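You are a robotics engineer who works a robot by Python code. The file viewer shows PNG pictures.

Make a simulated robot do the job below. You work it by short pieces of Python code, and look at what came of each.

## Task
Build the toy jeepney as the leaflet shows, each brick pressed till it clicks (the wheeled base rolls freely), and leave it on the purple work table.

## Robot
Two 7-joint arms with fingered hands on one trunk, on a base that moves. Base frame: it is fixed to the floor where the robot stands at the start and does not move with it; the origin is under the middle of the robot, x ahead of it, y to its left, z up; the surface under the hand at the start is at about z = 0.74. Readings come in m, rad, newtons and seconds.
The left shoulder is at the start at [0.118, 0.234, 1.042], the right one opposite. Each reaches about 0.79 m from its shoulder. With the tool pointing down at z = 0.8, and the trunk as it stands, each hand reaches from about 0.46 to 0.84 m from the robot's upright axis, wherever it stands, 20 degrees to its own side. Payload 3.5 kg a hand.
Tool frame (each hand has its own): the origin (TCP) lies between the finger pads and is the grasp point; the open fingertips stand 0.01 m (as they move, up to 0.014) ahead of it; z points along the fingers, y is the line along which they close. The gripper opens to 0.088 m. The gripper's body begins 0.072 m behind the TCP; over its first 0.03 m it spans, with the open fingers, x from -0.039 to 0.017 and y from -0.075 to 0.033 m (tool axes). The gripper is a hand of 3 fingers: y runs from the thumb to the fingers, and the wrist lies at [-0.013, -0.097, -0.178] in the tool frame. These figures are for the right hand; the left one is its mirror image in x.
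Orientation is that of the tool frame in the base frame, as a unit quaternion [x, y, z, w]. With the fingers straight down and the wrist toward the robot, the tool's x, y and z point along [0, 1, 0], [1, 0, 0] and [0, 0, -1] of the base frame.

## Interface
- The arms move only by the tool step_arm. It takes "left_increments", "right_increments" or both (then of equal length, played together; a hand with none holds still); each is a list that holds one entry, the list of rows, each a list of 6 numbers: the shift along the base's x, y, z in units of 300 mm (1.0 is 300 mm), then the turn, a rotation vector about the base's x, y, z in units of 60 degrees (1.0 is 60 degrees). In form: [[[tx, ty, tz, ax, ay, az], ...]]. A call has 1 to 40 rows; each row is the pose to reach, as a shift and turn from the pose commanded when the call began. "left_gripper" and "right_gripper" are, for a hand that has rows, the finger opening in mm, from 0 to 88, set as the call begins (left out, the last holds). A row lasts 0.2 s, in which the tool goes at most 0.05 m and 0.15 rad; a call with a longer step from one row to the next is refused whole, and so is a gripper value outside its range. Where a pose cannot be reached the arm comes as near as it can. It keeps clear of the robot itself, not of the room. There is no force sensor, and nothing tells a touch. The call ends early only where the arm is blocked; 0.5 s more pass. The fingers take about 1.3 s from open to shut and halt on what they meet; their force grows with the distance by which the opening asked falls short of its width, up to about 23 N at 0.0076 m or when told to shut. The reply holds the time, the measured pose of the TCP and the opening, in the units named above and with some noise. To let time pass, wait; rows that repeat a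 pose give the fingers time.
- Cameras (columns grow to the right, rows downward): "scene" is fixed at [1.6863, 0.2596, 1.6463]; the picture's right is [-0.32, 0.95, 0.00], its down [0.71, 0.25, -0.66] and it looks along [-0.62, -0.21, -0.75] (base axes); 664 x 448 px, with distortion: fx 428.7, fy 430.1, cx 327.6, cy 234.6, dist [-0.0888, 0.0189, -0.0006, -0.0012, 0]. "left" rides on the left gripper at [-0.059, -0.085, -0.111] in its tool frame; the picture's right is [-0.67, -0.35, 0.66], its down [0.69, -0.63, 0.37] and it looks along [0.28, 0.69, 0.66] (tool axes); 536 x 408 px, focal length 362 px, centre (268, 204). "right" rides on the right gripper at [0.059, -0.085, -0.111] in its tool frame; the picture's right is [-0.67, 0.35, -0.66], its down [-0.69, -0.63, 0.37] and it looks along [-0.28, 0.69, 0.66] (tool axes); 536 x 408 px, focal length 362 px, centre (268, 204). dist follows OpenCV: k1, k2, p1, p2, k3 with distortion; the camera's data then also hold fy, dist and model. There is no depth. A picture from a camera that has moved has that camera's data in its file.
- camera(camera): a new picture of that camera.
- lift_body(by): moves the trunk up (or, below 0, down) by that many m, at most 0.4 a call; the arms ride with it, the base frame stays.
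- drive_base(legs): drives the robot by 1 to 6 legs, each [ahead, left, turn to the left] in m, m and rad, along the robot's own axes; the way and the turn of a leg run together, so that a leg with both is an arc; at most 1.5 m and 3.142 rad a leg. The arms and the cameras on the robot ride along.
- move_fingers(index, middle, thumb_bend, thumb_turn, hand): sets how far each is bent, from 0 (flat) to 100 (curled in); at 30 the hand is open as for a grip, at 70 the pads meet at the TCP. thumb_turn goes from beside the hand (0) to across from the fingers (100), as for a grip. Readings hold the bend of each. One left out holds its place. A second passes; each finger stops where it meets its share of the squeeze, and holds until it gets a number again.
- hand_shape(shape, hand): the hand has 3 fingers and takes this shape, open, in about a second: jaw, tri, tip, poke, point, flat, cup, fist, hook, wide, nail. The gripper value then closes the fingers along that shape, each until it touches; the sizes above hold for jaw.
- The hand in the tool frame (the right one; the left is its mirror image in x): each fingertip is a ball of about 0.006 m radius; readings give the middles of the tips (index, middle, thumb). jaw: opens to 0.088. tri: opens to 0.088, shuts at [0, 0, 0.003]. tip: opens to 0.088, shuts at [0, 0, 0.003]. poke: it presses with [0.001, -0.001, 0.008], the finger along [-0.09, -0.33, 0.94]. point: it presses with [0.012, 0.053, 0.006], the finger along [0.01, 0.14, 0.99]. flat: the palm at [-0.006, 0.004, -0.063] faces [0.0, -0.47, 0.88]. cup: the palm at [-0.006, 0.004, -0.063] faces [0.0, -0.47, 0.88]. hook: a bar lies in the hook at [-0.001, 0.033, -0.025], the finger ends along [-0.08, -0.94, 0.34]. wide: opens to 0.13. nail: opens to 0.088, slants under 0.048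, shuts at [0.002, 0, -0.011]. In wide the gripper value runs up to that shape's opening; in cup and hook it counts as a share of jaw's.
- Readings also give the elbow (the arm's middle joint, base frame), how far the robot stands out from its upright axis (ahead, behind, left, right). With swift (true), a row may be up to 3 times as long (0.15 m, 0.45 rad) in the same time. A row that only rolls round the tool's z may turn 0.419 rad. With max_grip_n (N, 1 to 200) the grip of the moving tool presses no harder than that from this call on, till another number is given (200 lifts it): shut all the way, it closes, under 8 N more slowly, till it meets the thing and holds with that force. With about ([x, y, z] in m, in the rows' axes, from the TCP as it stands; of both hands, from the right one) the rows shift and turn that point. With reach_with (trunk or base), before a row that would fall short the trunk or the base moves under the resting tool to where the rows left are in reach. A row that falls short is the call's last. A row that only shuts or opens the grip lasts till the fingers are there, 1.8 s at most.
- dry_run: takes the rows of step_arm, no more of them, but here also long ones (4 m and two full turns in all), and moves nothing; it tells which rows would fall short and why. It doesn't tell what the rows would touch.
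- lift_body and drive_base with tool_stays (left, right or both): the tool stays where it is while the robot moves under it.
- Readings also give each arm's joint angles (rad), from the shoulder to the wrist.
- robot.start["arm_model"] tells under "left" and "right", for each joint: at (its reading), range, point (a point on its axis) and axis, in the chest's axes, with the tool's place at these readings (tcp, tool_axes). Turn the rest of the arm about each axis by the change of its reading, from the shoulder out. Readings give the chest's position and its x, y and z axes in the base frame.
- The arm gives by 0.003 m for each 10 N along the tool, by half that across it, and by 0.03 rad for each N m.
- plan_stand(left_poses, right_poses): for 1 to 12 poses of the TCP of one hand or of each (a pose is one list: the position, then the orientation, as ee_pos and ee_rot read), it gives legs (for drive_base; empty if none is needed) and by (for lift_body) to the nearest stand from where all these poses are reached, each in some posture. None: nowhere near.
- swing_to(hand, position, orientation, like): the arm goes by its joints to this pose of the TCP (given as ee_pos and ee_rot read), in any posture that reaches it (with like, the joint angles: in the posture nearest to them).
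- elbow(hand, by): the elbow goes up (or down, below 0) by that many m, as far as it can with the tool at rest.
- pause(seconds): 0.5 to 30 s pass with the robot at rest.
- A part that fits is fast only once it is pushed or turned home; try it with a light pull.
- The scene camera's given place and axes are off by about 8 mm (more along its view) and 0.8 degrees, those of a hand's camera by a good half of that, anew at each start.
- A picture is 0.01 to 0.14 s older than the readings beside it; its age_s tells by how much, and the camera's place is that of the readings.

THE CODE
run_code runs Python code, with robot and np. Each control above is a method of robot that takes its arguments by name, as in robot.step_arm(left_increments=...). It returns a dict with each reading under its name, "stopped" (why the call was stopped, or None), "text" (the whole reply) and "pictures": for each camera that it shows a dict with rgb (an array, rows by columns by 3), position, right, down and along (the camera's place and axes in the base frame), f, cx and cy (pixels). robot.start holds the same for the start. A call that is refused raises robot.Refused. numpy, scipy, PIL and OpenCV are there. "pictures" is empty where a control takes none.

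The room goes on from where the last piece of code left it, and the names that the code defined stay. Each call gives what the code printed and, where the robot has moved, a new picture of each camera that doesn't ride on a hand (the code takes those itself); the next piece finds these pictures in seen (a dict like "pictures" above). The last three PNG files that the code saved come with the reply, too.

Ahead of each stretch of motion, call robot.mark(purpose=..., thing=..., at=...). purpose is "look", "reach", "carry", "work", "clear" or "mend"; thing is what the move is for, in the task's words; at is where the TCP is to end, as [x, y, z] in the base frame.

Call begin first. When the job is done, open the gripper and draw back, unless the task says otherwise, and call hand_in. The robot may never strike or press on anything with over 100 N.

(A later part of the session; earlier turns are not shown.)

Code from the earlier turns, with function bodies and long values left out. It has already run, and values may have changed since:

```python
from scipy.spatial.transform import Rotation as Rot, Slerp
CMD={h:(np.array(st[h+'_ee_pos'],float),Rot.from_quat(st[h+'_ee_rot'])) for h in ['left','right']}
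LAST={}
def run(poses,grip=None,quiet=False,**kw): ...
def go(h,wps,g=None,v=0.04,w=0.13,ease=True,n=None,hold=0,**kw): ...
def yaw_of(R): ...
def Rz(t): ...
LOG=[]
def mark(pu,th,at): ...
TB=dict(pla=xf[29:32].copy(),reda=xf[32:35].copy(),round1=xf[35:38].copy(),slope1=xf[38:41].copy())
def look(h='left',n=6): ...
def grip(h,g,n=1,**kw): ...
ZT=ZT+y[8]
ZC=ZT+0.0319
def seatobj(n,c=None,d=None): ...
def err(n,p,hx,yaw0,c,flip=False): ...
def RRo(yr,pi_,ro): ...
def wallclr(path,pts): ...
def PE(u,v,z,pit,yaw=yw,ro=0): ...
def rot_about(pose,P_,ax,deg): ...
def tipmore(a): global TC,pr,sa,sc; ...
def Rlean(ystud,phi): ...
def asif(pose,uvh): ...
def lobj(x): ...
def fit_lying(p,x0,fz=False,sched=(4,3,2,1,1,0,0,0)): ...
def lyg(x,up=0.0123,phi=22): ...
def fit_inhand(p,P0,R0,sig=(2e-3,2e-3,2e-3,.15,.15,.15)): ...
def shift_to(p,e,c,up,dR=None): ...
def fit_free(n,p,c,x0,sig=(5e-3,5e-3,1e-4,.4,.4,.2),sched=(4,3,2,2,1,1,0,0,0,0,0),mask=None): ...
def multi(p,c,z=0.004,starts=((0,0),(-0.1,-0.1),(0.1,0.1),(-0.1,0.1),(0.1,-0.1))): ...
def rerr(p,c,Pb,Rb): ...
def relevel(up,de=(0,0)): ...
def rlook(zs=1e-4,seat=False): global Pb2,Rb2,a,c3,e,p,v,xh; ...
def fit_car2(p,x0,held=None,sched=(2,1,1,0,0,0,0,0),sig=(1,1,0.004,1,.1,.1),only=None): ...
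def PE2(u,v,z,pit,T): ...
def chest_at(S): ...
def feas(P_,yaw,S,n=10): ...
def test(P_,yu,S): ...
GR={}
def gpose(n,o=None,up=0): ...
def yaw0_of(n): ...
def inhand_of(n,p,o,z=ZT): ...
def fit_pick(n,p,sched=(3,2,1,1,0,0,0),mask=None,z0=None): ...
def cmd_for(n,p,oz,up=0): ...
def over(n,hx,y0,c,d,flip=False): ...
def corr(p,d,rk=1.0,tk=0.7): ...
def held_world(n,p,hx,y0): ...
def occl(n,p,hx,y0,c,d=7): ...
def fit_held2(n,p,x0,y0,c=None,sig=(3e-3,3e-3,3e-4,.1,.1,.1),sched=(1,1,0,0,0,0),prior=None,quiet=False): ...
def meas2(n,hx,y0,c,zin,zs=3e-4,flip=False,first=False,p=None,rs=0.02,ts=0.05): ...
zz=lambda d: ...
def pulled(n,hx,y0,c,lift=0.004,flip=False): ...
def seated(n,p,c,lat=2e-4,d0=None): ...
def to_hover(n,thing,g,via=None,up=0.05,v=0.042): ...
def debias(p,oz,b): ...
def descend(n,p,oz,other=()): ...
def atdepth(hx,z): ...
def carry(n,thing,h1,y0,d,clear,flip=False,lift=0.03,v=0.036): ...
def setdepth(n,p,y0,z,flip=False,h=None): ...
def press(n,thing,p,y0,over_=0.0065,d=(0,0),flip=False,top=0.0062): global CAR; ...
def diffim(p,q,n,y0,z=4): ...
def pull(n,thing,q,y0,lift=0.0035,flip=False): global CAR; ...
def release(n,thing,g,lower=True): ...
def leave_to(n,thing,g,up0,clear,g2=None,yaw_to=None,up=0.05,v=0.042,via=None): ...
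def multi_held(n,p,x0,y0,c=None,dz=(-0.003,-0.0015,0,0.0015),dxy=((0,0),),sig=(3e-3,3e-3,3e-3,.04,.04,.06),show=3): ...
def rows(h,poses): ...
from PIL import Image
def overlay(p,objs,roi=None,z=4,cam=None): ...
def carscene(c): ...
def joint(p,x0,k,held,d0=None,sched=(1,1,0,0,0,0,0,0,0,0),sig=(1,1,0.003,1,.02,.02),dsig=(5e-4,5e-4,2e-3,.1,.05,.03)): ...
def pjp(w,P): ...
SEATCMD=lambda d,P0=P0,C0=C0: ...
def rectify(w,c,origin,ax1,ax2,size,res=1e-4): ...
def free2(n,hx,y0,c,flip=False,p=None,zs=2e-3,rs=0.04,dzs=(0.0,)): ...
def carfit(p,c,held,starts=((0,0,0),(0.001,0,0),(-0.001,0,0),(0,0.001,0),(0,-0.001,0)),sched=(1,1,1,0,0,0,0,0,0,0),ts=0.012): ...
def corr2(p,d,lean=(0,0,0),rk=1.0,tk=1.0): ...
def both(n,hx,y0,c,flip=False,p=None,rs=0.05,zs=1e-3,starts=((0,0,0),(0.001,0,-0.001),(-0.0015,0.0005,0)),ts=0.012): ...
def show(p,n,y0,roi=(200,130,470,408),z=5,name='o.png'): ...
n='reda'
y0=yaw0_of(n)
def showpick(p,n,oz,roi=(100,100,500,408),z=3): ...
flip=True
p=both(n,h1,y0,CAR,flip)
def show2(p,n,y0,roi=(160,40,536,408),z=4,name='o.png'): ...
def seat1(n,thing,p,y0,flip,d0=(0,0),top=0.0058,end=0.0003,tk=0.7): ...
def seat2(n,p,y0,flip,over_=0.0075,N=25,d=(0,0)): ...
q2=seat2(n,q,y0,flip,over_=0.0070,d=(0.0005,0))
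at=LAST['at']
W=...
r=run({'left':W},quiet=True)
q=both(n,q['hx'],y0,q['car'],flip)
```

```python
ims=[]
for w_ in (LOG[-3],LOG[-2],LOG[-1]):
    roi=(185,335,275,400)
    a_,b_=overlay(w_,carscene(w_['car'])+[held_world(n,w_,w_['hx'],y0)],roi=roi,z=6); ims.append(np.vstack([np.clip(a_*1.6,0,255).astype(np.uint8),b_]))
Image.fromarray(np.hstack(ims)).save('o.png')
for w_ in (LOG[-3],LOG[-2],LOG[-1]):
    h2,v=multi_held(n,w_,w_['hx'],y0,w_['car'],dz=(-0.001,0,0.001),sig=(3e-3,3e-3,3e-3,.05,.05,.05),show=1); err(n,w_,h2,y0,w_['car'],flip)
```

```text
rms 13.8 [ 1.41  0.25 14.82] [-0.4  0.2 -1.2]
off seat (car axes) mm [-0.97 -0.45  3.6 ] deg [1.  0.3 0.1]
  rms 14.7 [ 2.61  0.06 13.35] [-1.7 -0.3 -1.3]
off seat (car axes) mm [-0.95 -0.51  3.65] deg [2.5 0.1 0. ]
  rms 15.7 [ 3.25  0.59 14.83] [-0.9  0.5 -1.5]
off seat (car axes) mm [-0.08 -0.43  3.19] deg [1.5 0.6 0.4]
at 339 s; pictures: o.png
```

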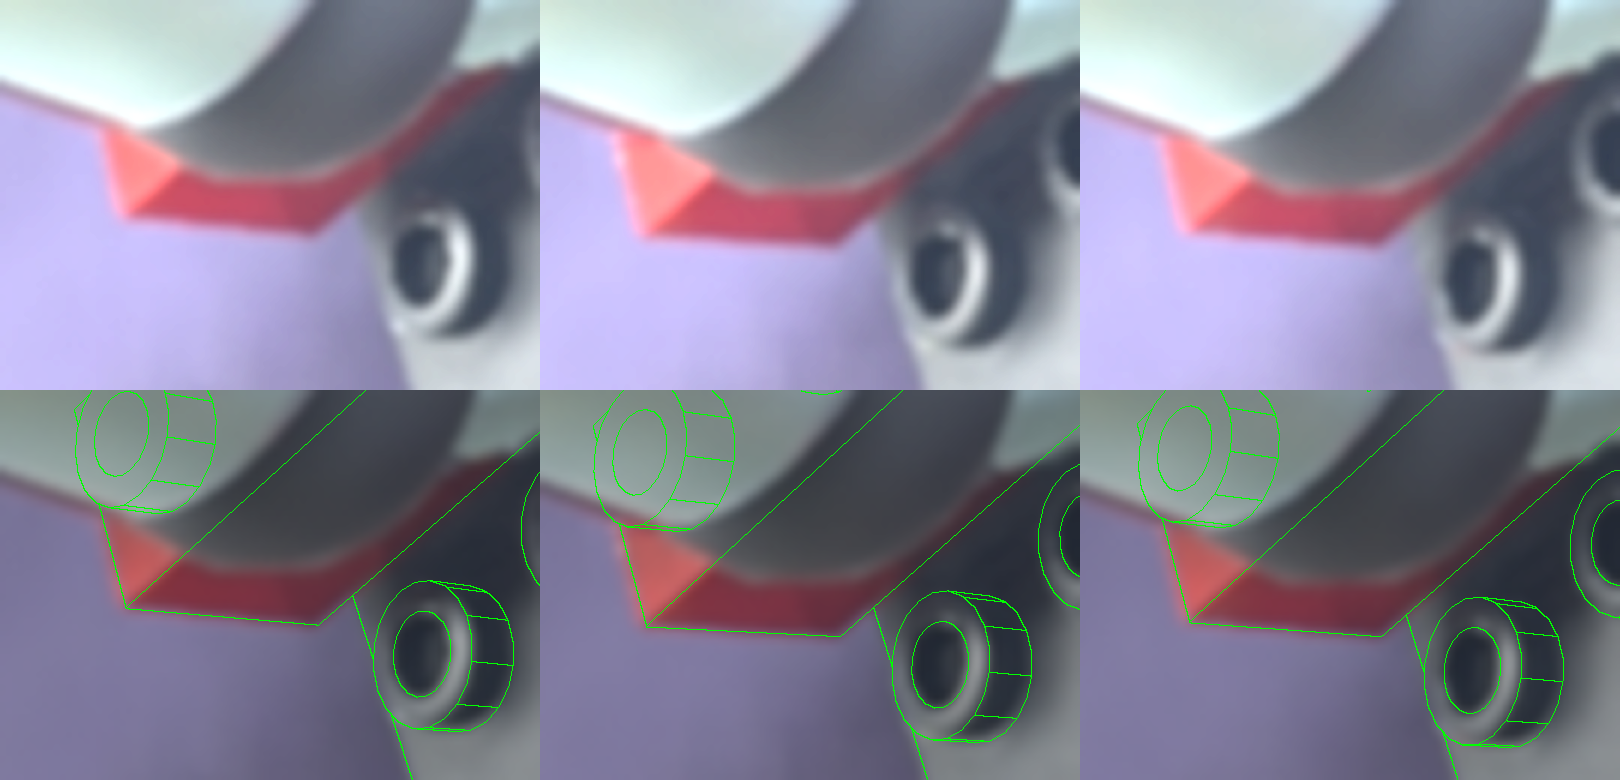

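```python
def yawed(g,deg): return (g[0],Rot.from_euler('z',deg,degrees=True)*g[1])
W=[yawed(at([0.0027,0.0010,0.0012]),-0.6),yawed(at([0.0027,0.0015,0.0006]),-1.1),yawed(at([0.0027,0.0013,-0.0003]),-1.0)]
r=run({'left':W},quiet=True); print(r['left_grip_width'],r['stopped'])
q=both(n,q['hx'],y0,q['car'],flip); show2(q,n,y0)
```

```text
0.009 None
true [ 0.7293 -0.1475  0.7889] yaw -104.94 off mm [1.53 0.61 0.12] deg [-0.37 -0.16  0.1 ]
  car [ 705.48 -117.64  771.08] [167.17  -0.32  -0.34] rms 24.6
  car [ 705.48 -117.66  771.08] [167.19  -0.25  -0.32] rms 24.7
  car [ 705.49 -117.7   771.04] [167.17  -0.13  -0.32] rms 24.8
held reda [ 2.49  0.36 14.88] deg [-0.7 -0.1 -1. ] sd [0.15 0.17 0.2 ] [0.3 0.2 0.1] rms 15.4
off seat (car axes) mm [-0.27  0.39  3.26] deg [ 1.4  0.1 -1.1]
at 340 s; pictures: scene, o.png
```

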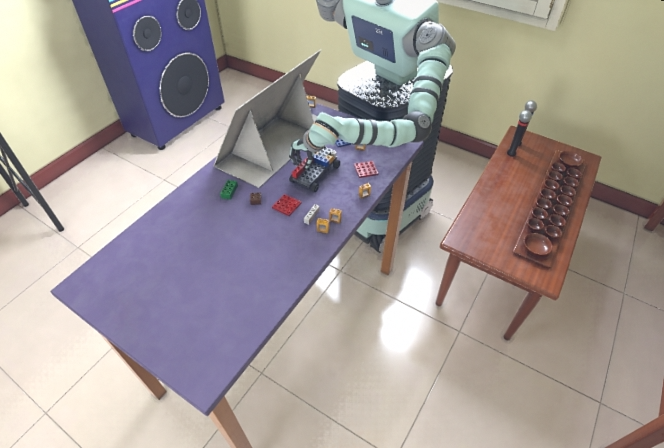

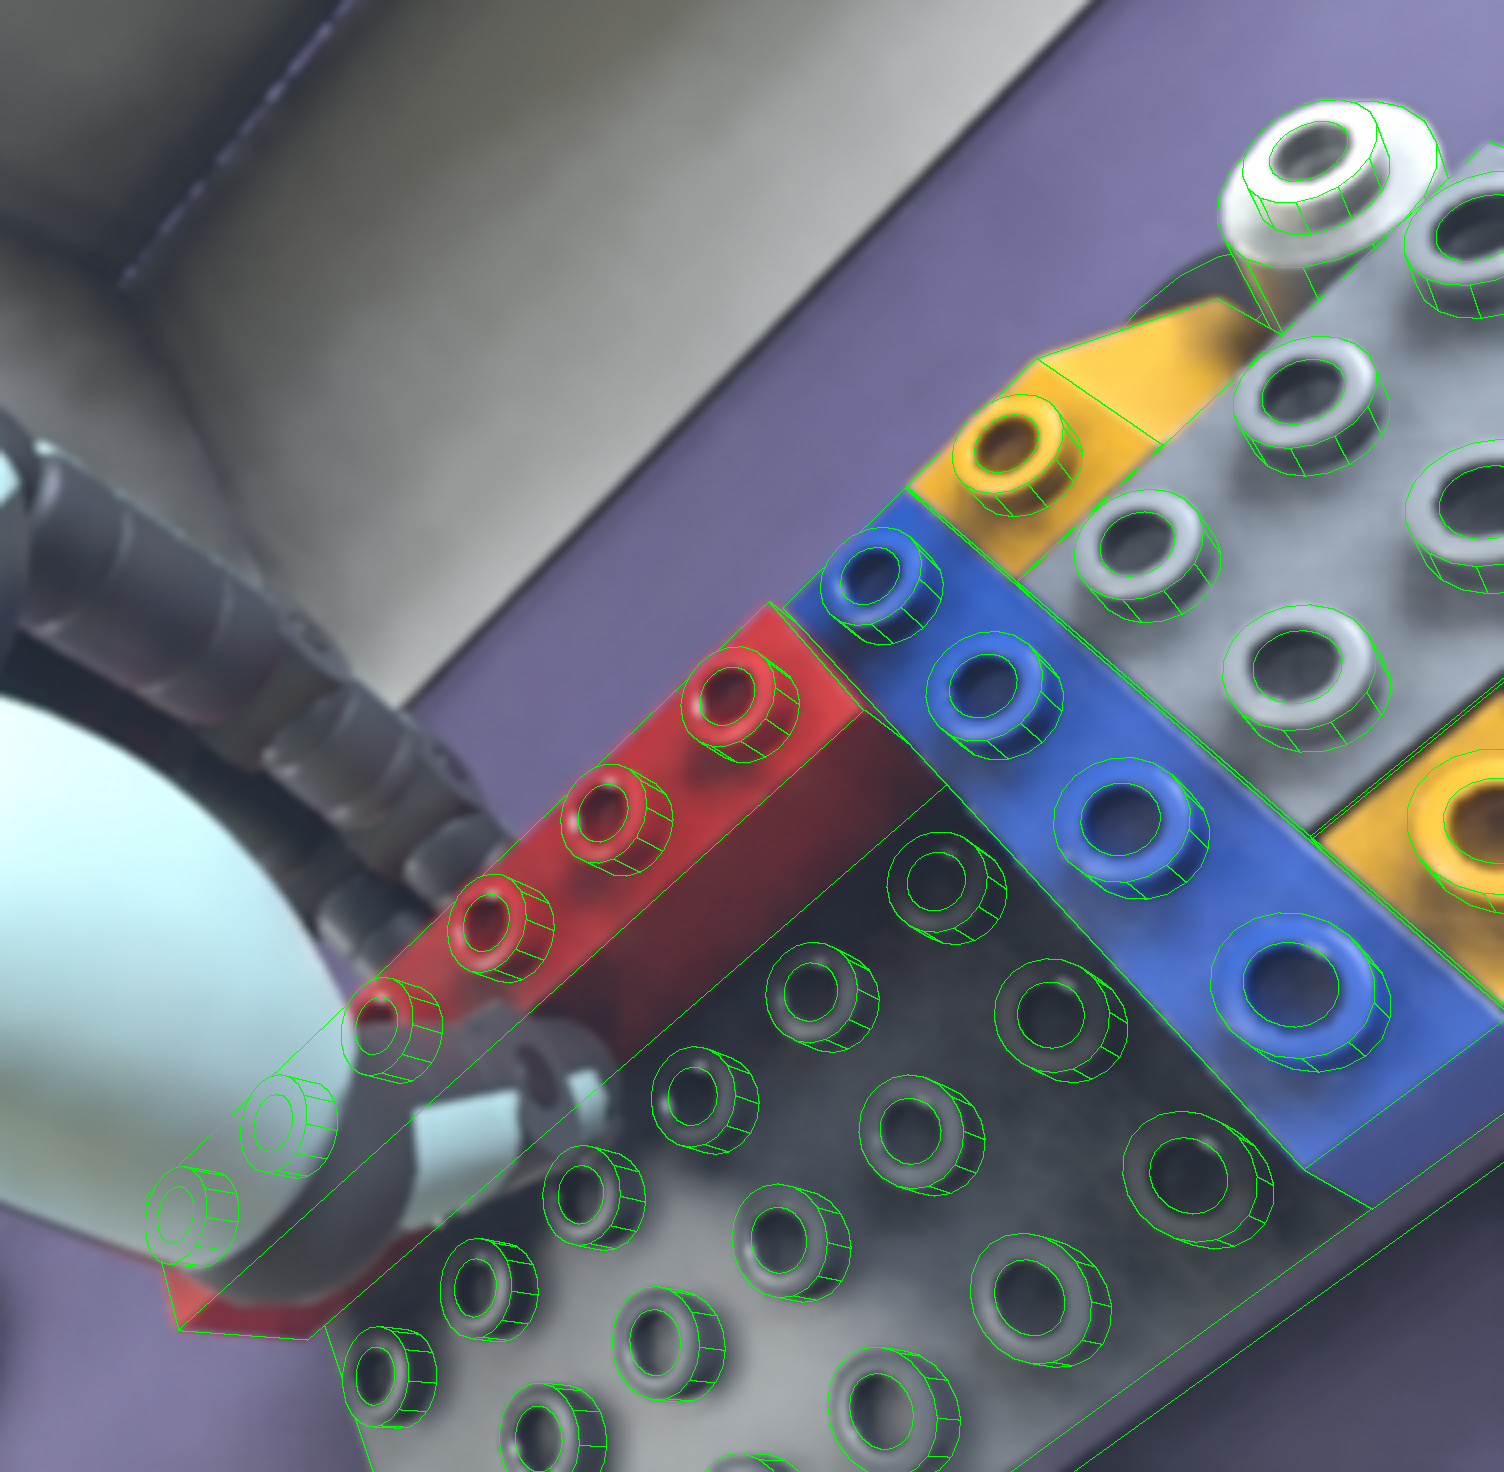

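```python
qq=dict(q); qq['a']=np.radians([1.9,0.1,-0.8]); g=corr(qq,[0.0001,-0.0001,q['e'][2]+0.0006],tk=1)
r=run({'left':[g,(g[0]-[0,0,0.0006],g[1])]},quiet=True); print(r['left_grip_width'],r['stopped'])
q=both(n,q['hx'],y0,q['car'],flip)
```

```text
0.009 None
true [ 0.7298 -0.147   0.7894] yaw -104.12 off mm [2.39 1.1  0.64] deg [-0.45 -0.06  0.12]
  car [ 706.07 -116.88  771.64] [167.14  -0.25  -0.25] rms 24.6
  car [ 706.07 -116.89  771.64] [167.14  -0.22  -0.24] rms 24.6
  car [ 706.07 -116.91  771.61] [167.13  -0.18  -0.25] rms 24.7
held reda [ 2.59  0.64 14.87] deg [-1.5  0.1 -0.2] sd [0.17 0.18 0.22] [0.3 0.2 0.2] rms 14.8
off seat (car axes) mm [-0.32  0.39  3.14] deg [ 0.3  0.  -1.1]
at 340 s; pictures: scene
```

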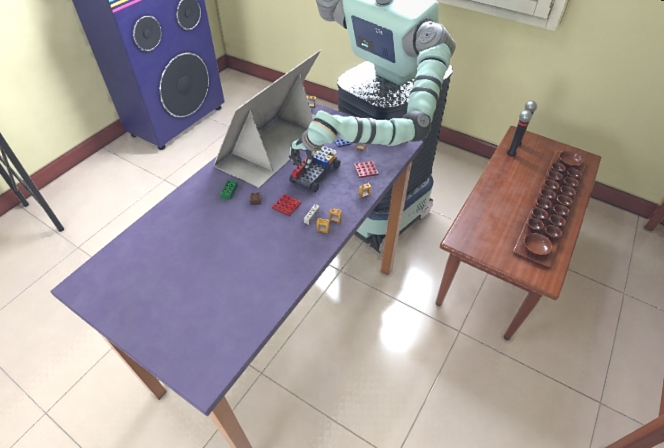

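```python
Rc=Rz(q['car'][3]); g=(CMD['left'][0]+Rc@np.array([0.0004,0,0.0040]),CMD['left'][1])
r=run({'left':[g]},quiet=True); print(r['left_grip_width'],r['stopped'])
q=both(n,q['hx'],y0,q['car'],flip)
```

```text
0.0089 None
true [ 0.7298 -0.1458  0.7913] yaw -103.99 off mm [ 2.82  2.24 -1.53] deg [-0.32  0.03  0.26]
  car [ 706.07 -116.8   771.34] [167.21  -0.26  -0.36] rms 25.3
  car [ 706.08 -116.79  771.36] [167.2   -0.26  -0.37] rms 25.3
  car [ 706.08 -116.82  771.32] [167.2   -0.19  -0.36] rms 25.4
held reda [ 2.61  0.28 15.11] deg [-0.4  1.2 -0.7] sd [0.19 0.2  0.25] [0.3 0.3 0.2] rms 15.3
off seat (car axes) mm [-0.04 -1.11  5.09] deg [-0.8  1.1 -0.5]
at 341 s; pictures: scene
```

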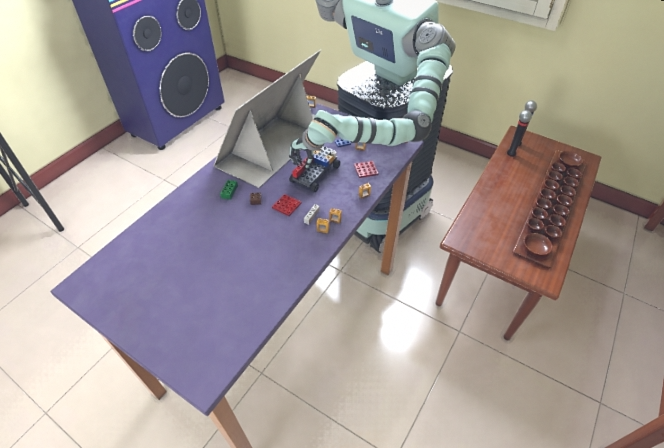

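```python
ref=corr(q,[0,0,0],tk=0.5); Rc=Rz(q['car'][3]); LAST['at']=at=lambda d:(ref[0]+Rc@np.array(d),ref[1])
W=[at(d) for d in ([0.0002,0,0.0050],[0.0003,0,0.0034],[0.0003,0,0.0012])]
mark('work','red 1x6 brick',at([0,0,0])[0]); r=run({'left':W},quiet=True); print(r['left_grip_width'],r['stopped'])
q=both(n,q['hx'],y0,q['car'],flip)
```

```text
0.0089 None
true [ 0.7282 -0.1476  0.7901] yaw -103.72 off mm [1.61 1.39 1.15] deg [-0.22  0.19  0.04]
  car [ 704.41 -117.01  772.46] [167.33  -0.18  -0.26] rms 24.8
  car [ 704.41 -117.02  772.46] [167.34  -0.16  -0.25] rms 24.8
  car [ 704.42 -117.04  772.44] [167.34  -0.08  -0.24] rms 24.9
held reda [ 2.88  0.84 15.36] deg [-1.1  1.6 -1.3] sd [0.15 0.19 0.2 ] [0.3 0.2 0.2] rms 14.9
off seat (car axes) mm [-0.46  1.16  2.4 ] deg [0.1 0.6 0.2]
at 342 s; pictures: scene
```

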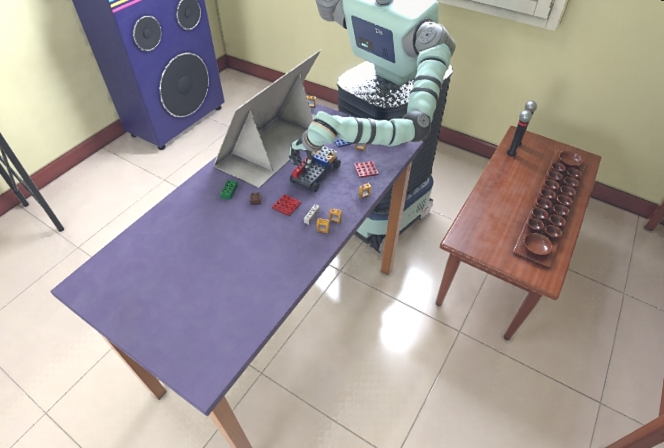

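```python
q2=seat2(n,q,y0,flip,over_=0.0060,d=(0.0003,-0.0005),N=None); show2(q2,n,y0)
```

```text
0.009 None
true [ 0.7287 -0.1472  0.7865] yaw -103.73 off mm [2.01 1.3  4.81] deg [-0.32  0.02  0.03]
  car [ 705.05 -116.46  772.8 ] [167.33  -0.32  -0.3 ] rms 24.4
  car [ 705.06 -116.45  772.82] [167.33  -0.32  -0.28] rms 24.4
  car [ 705.05 -116.51  772.75] [167.33  -0.17  -0.26] rms 24.5
held reda [ 2.88  0.52 14.45] deg [-0.   1.8 -1.2] sd [0.17 0.22 0.22] [0.4 0.2 0.2] rms 14.3
off seat (car axes) mm [-0.45  1.07 -0.45] deg [-0.8  1.1  0.2]
at 343 s; pictures: scene, o.png
```

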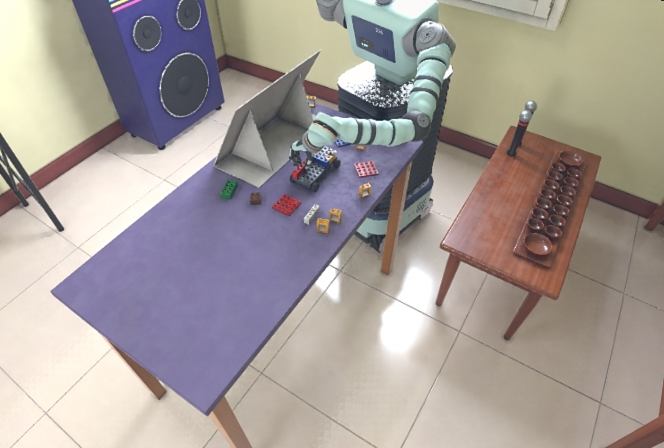

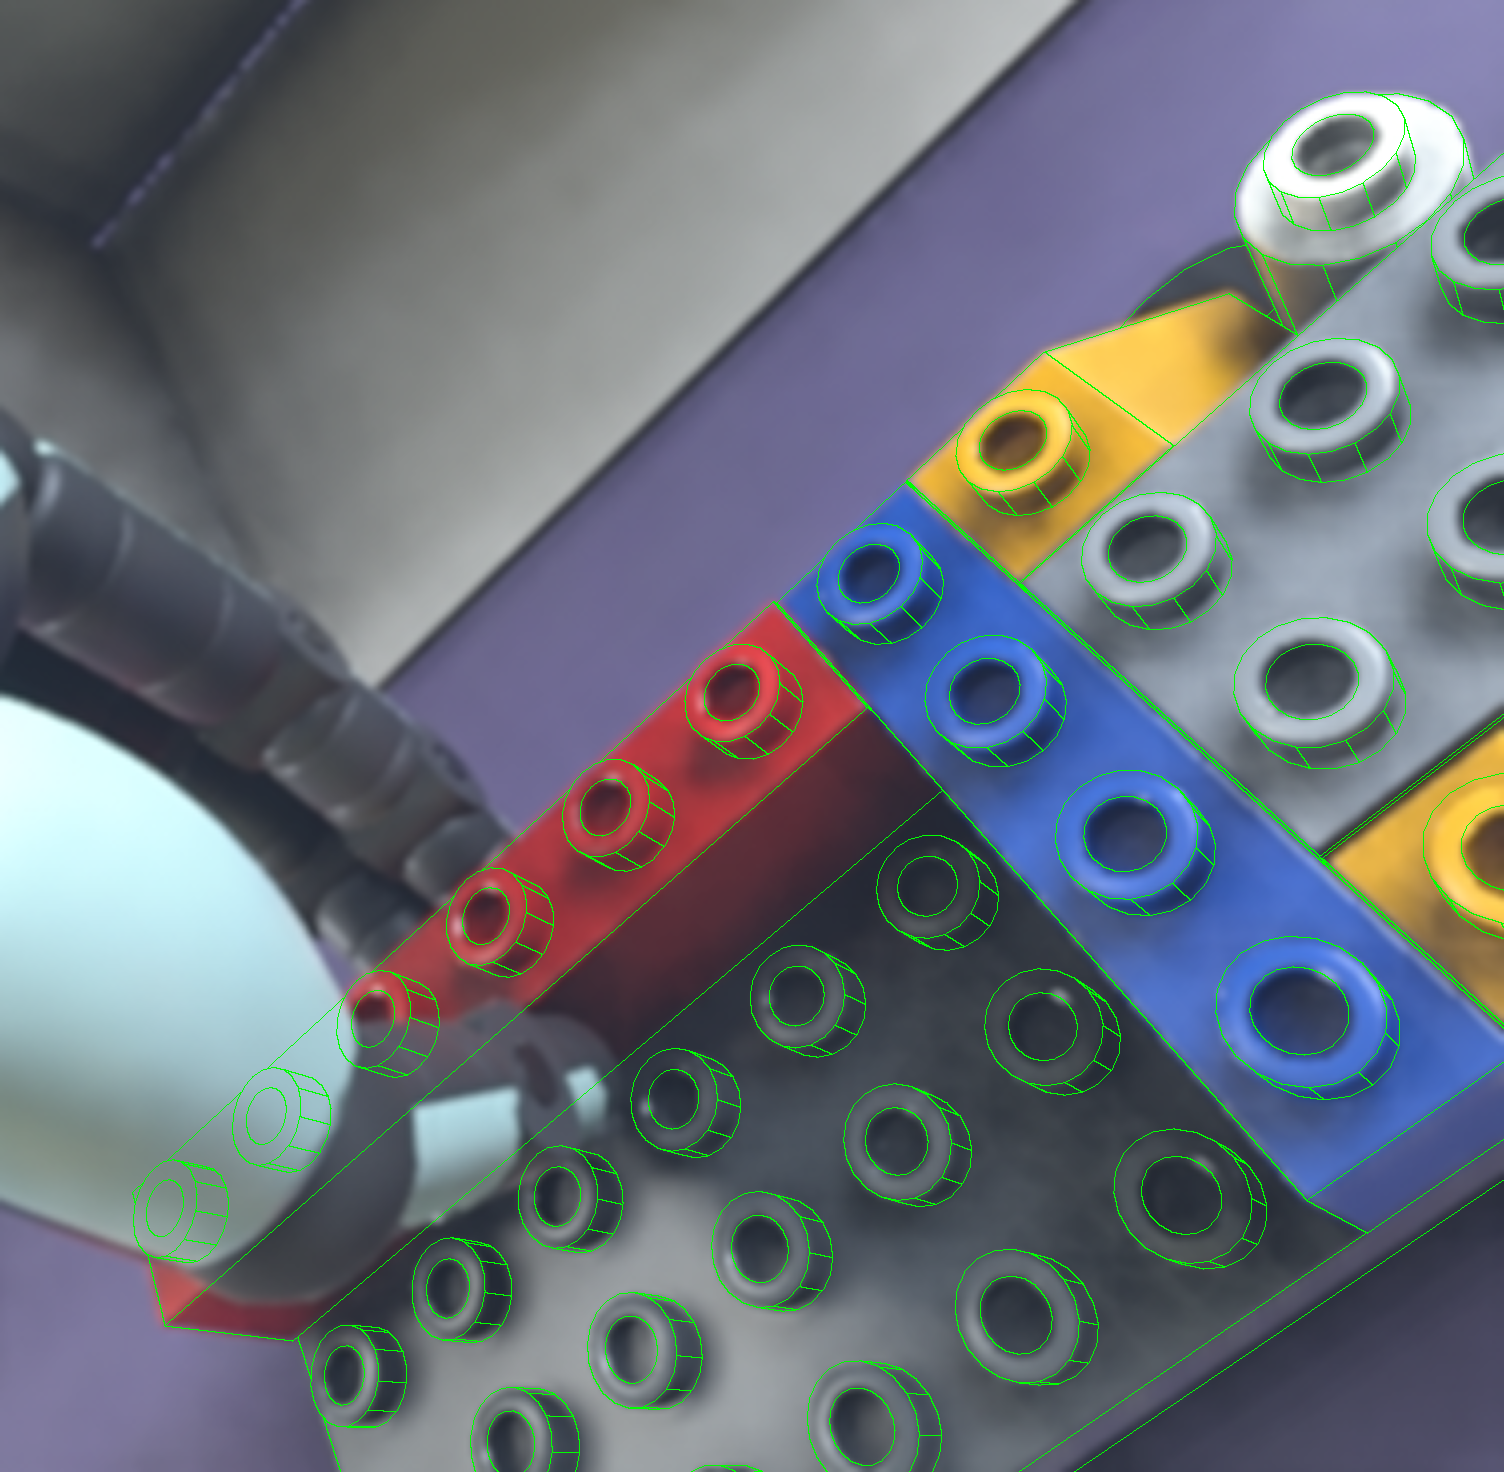

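```python
Rc=Rz(q2['car'][3]); dR=Rot.from_rotvec(Rc@np.radians([0,-2.5,0])); arm=q2['R'].apply(q2['hx'][:3])
g=(CMD['left'][0]-(dR.apply(arm)-arm)+[0,0,-0.0025],dR*CMD['left'][1]); C1=CMD['left']
r=run({'left':[g]},quiet=True); print(r['left_grip_width'],r['stopped'])
q3=both(n,q2['hx'],y0,q2['car'],flip)
ims=[]
for w_ in (q,q2,q3):
    roi=(185,335,275,400)
    a_,b_=overlay(w_,carscene(w_['car'])+[seatobj(n,w_['car'])],roi=roi,z=6); ims.append(np.vstack([np.clip(a_*1.6,0,255).astype(np.uint8),b_]))
Image.fromarray(np.hstack(ims)).save('o.png')
```

```text
0.0089 None
true [ 0.7289 -0.1481  0.7844] yaw -103.75 off mm [1.61 0.48 5.06] deg [-0.4  -0.21  0.06]
  car [ 705.09 -117.45  771.42] [167.33  -0.21  -0.25] rms 24.6
  car [ 705.09 -117.45  771.42] [167.34  -0.18  -0.24] rms 24.6
  car [ 705.08 -117.49  771.37] [167.33  -0.07  -0.25] rms 24.7
held reda [ 2.84  0.16 13.62] deg [-0.7  3.2 -1. ] sd [0.17 0.19 0.24] [0.3 0.2 0.2] rms 15.5
off seat (car axes) mm [-0.06  0.66 -0.56] deg [-0.1  0.2 -0.1]
at 344 s; pictures: scene, o.png
```

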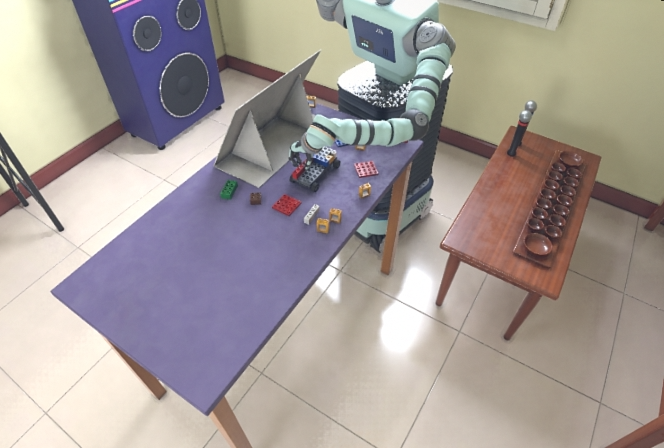

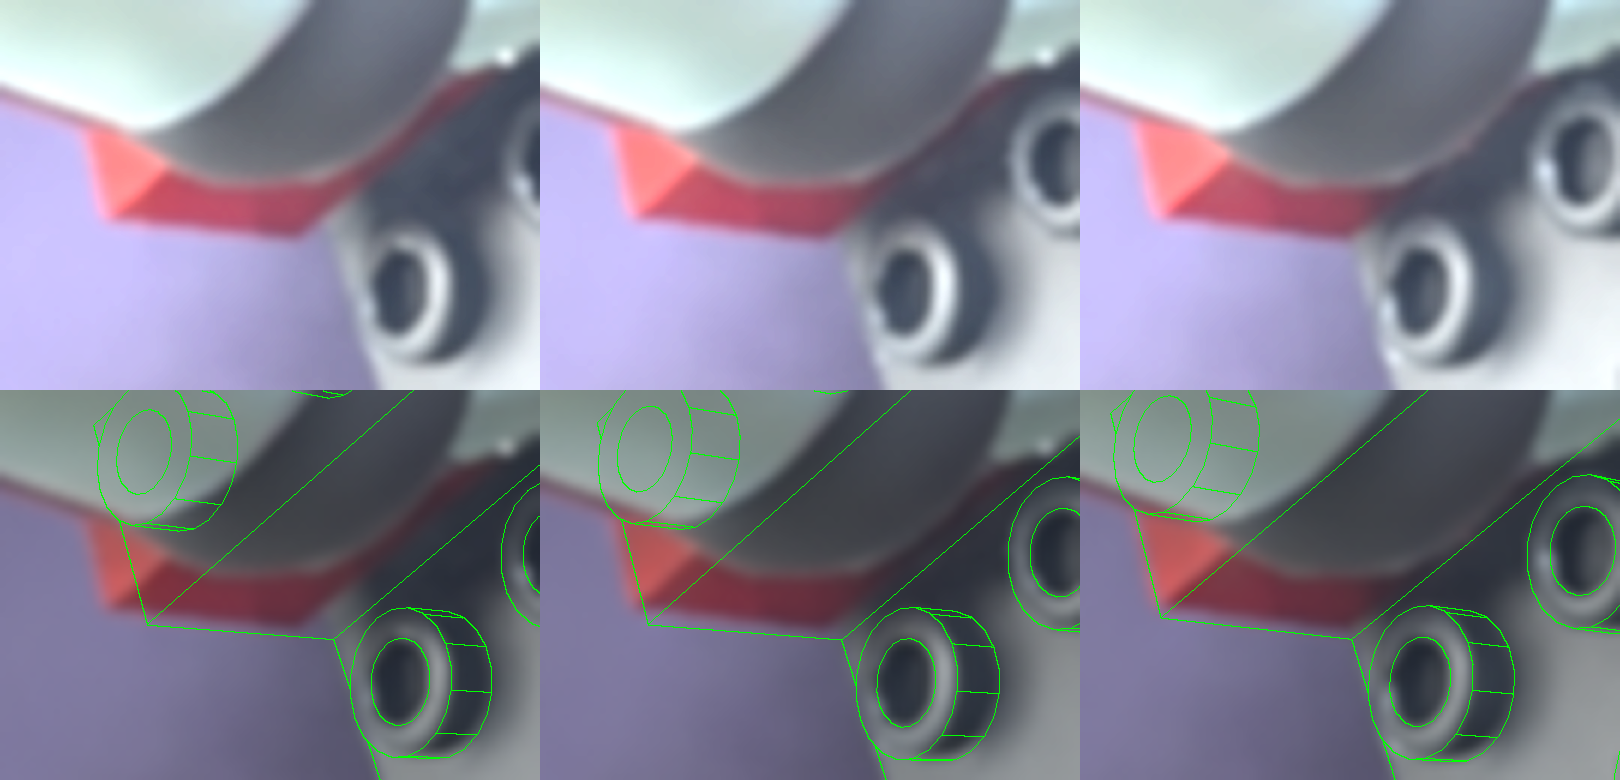

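```python
CAR=np.r_[0.7051,-0.1172,ZC,np.radians(167.33)]
LAST['rest']=(CMD['left'][0]+[0,0,0.0075],CMD['left'][1]); LAST['thing']='red 1x6 brick'
release('reda','red 1x6 brick',32)
TB['redb']=np.array([0.4455,0.081,np.radians(98.5)])
GR['redb']=(0.001,0,0.0155,90); n='redb'; y0=yaw0_of(n); print(y0)
p,o,oz,v=leave_to(n,'second red 1x6 brick',32,0.026,0.83)
showpick(p,n,oz)
```

```text
-180.0
12 every row is in reach
[0.487, 1.22, -0.264, 2.456, 2.639, -2.068, -0.637] None 0.0321 348.6
true [0.4456 0.0833 0.8043] yaw -171.68 off mm [ 1.58  2.52 -0.81] deg [ 0.05  0.05 -0.18]
redb moved mm [1.7 1.1] yaw 97.6 rms 10.7 | free z -0.71 +- 0.36 rms 10.6
at 349 s; pictures: scene, o.png
```

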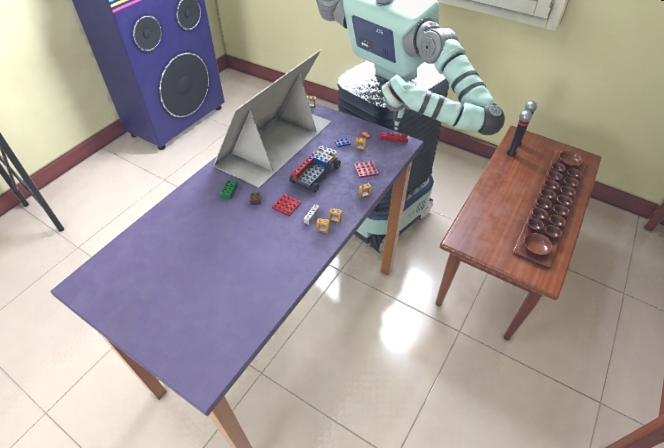

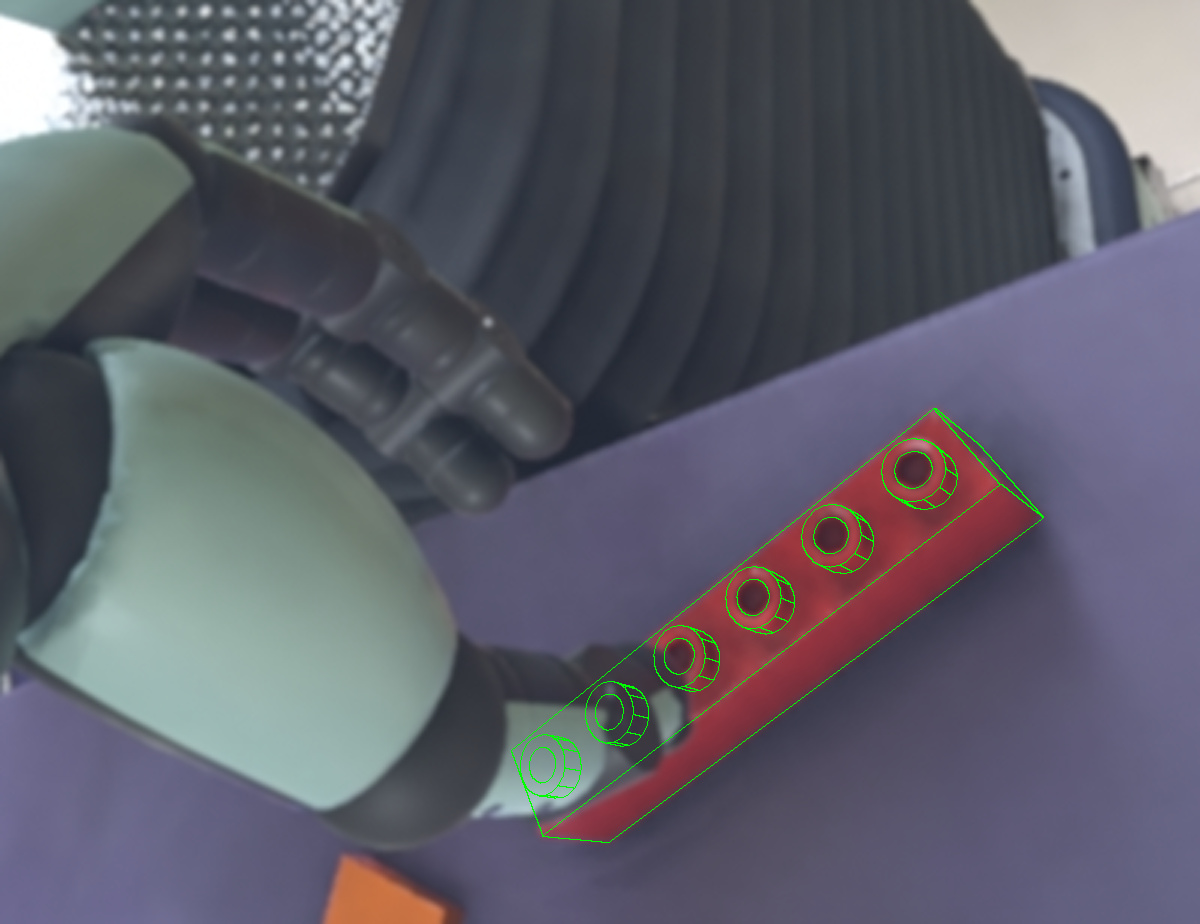

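```python
GR['redb']=(-0.0003,0,0.0155,90)
p,hx,oz,v=descend(n,p,oz,other=())
if abs(hx[1])>0.005 or abs(hx[0])>0.004: raise SystemExit
r=grip('left',0,max_grip_n=22)
p=look('left',12); h0=hx.copy(); h0[1]=0
h1,v=multi_held(n,p,h0,y0,dz=(-0.001,0,0.001),dxy=((0,0),(0,0.0015),(0,-0.0015)))
print('reading depth',(p['pos'][2]-ZT)*1e3)
p['hx']=h1; show(p,n,y0,roi=(160,130,500,408),z=4)
```

```text
true [0.4455 0.0823 0.7535] yaw -172.02 off mm [-0.13  3.   -1.69] deg [0.19 0.27 0.15]
redb moved mm [-2.3  0.6] yaw 98.0 rms 14.5 | free z -0.7 +- 0.23 rms 13.7
in hand [-0.79 -0.23 14.6 ] [ 0.2  0.2 -0. ] reading z 13.9 cmd z 15.6
w 0.0102 tips [[-5.3, 10.5, 3.3], [8.8, 9.5, 3.6], [0.5, -15.1, 2.6]] t 351.3
true [0.4456 0.0823 0.7538] yaw -172.01 off mm [-0.05  2.97 -1.43] deg [0.19 0.23 0.16]
  rms 14.4 [-0.68 -1.23 14.85] [-0.7  0.6 -2. ]
  rms 14.4 [-0.6  -1.19 14.93] [-0.6  0.7 -2. ]
  rms 14.4 [-0.6  -1.19 14.89] [-0.7  0.7 -2. ]
reading depth 14.161118675285799
at 351 s; pictures: scene, o.png
```

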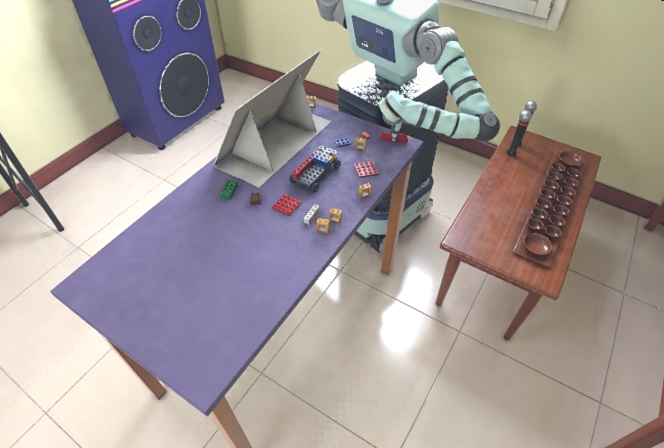

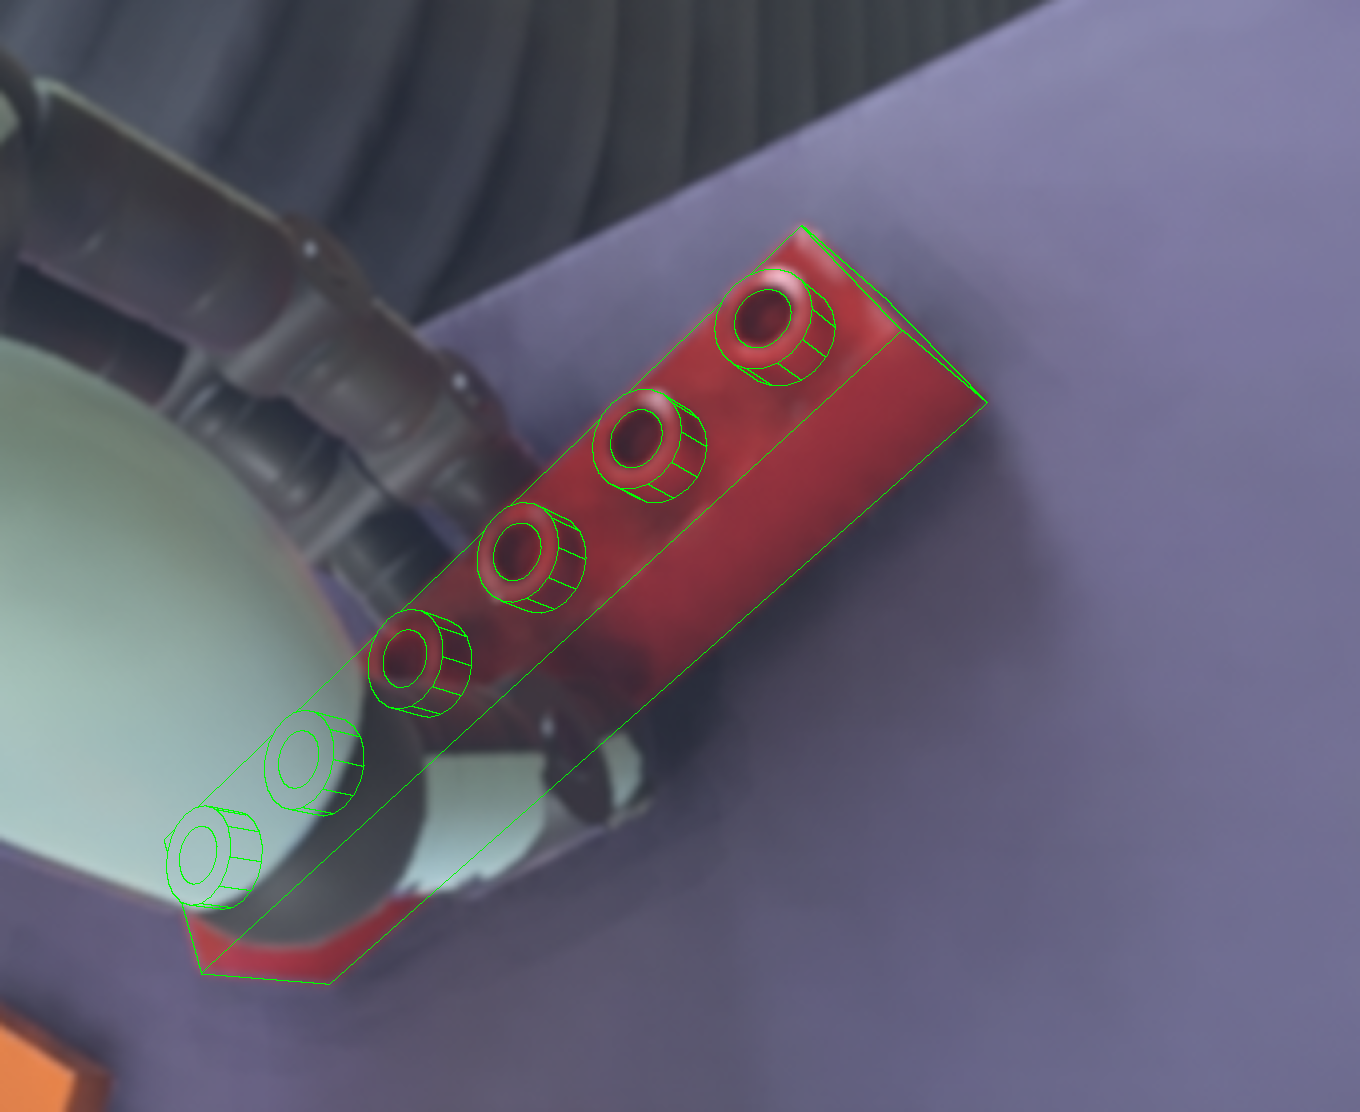

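```python
h1=atdepth(h1,0.0143); flip=False
print(yaw_of(over(n,h1,y0,CAR,(0,0,0),flip)[1]))
r=carry(n,'second red 1x6 brick',h1,y0,(-0.0045,0,0.0095),0.816,flip=flip)
p=both(n,h1,y0,CAR,flip); show2(p,n,y0)
def unbias(p,n,y0,flip,b=0.0007):
    q=dict(p); q['hx']=atdepth(p['hx'],p['hx'][2]-b); print('unbiased',end=' '); q['e'],q['a']=err(n,q,q['hx'],y0,q['car'],flip); return q
u=unbias(p,n,y0,flip)
```

```text
-104.65212667243485
14 every row is in reach
0.0077 [1.108, 0.775, -0.417, 1.29, 2.011, -1.759, -0.354] None
true [ 0.7483 -0.1032  0.7933] yaw -104.80 off mm [ 3.05  1.78 -2.02] deg [ 0.18  0.   -0.14]
  car [ 705.87 -116.03  771.73] [166.95   0.27  -0.4 ] rms 26.2
  car [ 705.89 -116.03  771.75] [166.92   0.29  -0.37] rms 26.3
  car [ 705.89 -116.11  771.67] [166.97   0.32  -0.3 ] rms 26.5
held redb [-2.77 -0.65 14.19] deg [ 0.4 -0.6 -2.8] sd [0.07 0.1  0.18] [0.3 0.1 0.1] rms 17.3
off seat (car axes) mm [-3.5   0.96  7.74] deg [-1.6 -0.8  1.1]
unbiased off seat (car axes) mm [-3.21  0.54  8.45] deg [-1.6 -0.8  1.1]
at 355 s; pictures: scene, o.png
```

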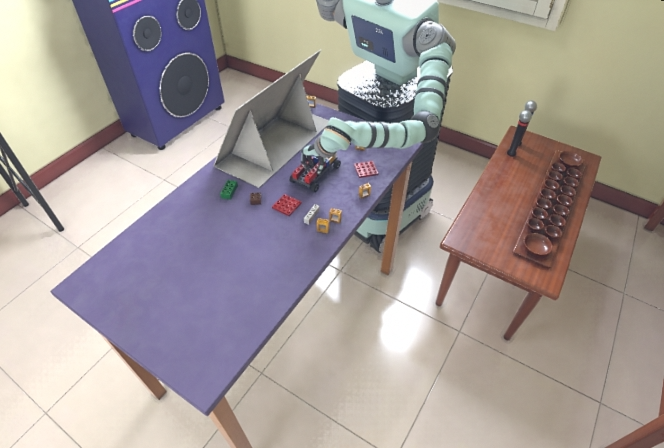

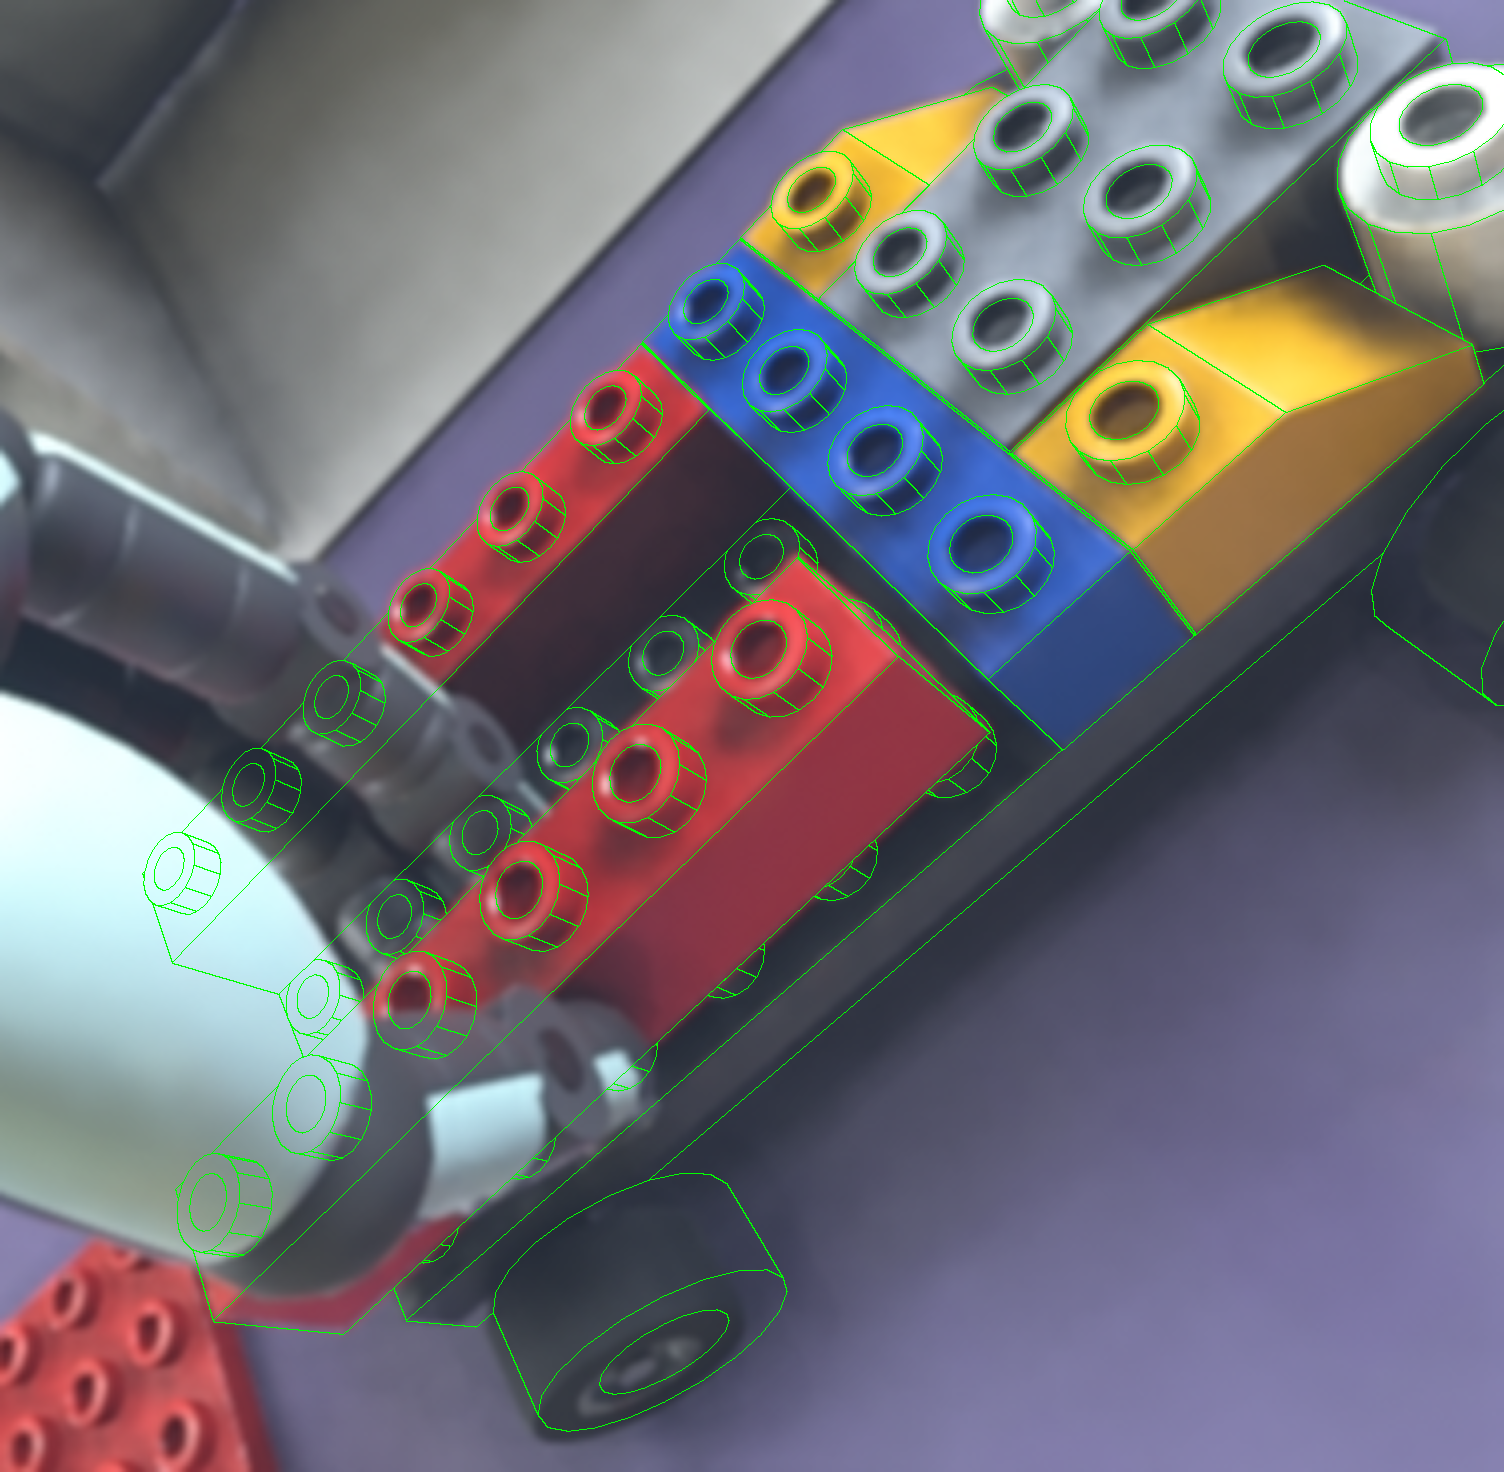

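```python
g=corr(u,[0.0006,0,0.0056],tk=0.8); mark('carry','second red 1x6 brick',g[0]); r=go('left',[g],n=2,quiet=True); print(r['left_grip_width'])
p=both(n,p['hx'],y0,p['car'],flip); u=unbias(p,n,y0,flip)
```

```text
0.0077
true [ 0.7434 -0.1004  0.791 ] yaw -105.80 off mm [ 1.87  2.88 -1.51] deg [-0.16  0.15 -0.06]
  car [ 703.84 -115.02  772.07] [166.9    0.32  -0.34] rms 26.3
  car [ 703.82 -115.02  772.04] [166.9    0.3   -0.35] rms 26.3
  car [ 703.76 -115.44  771.66] [166.9   0.5  -0.3] rms 27.2
held redb [-3.59 -1.05 13.5 ] deg [ 0.  -1.8 -2.2] sd [0.14 0.12 0.17] [0.2 0.2 0.1] rms 16.1
off seat (car axes) mm [ 0.32 -0.23  5.73] deg [ 0.3 -1.5 -0.5]
unbiased off seat (car axes) mm [ 0.61 -0.67  6.43] deg [ 0.3 -1.5 -0.5]
at 355 s; pictures: scene
```

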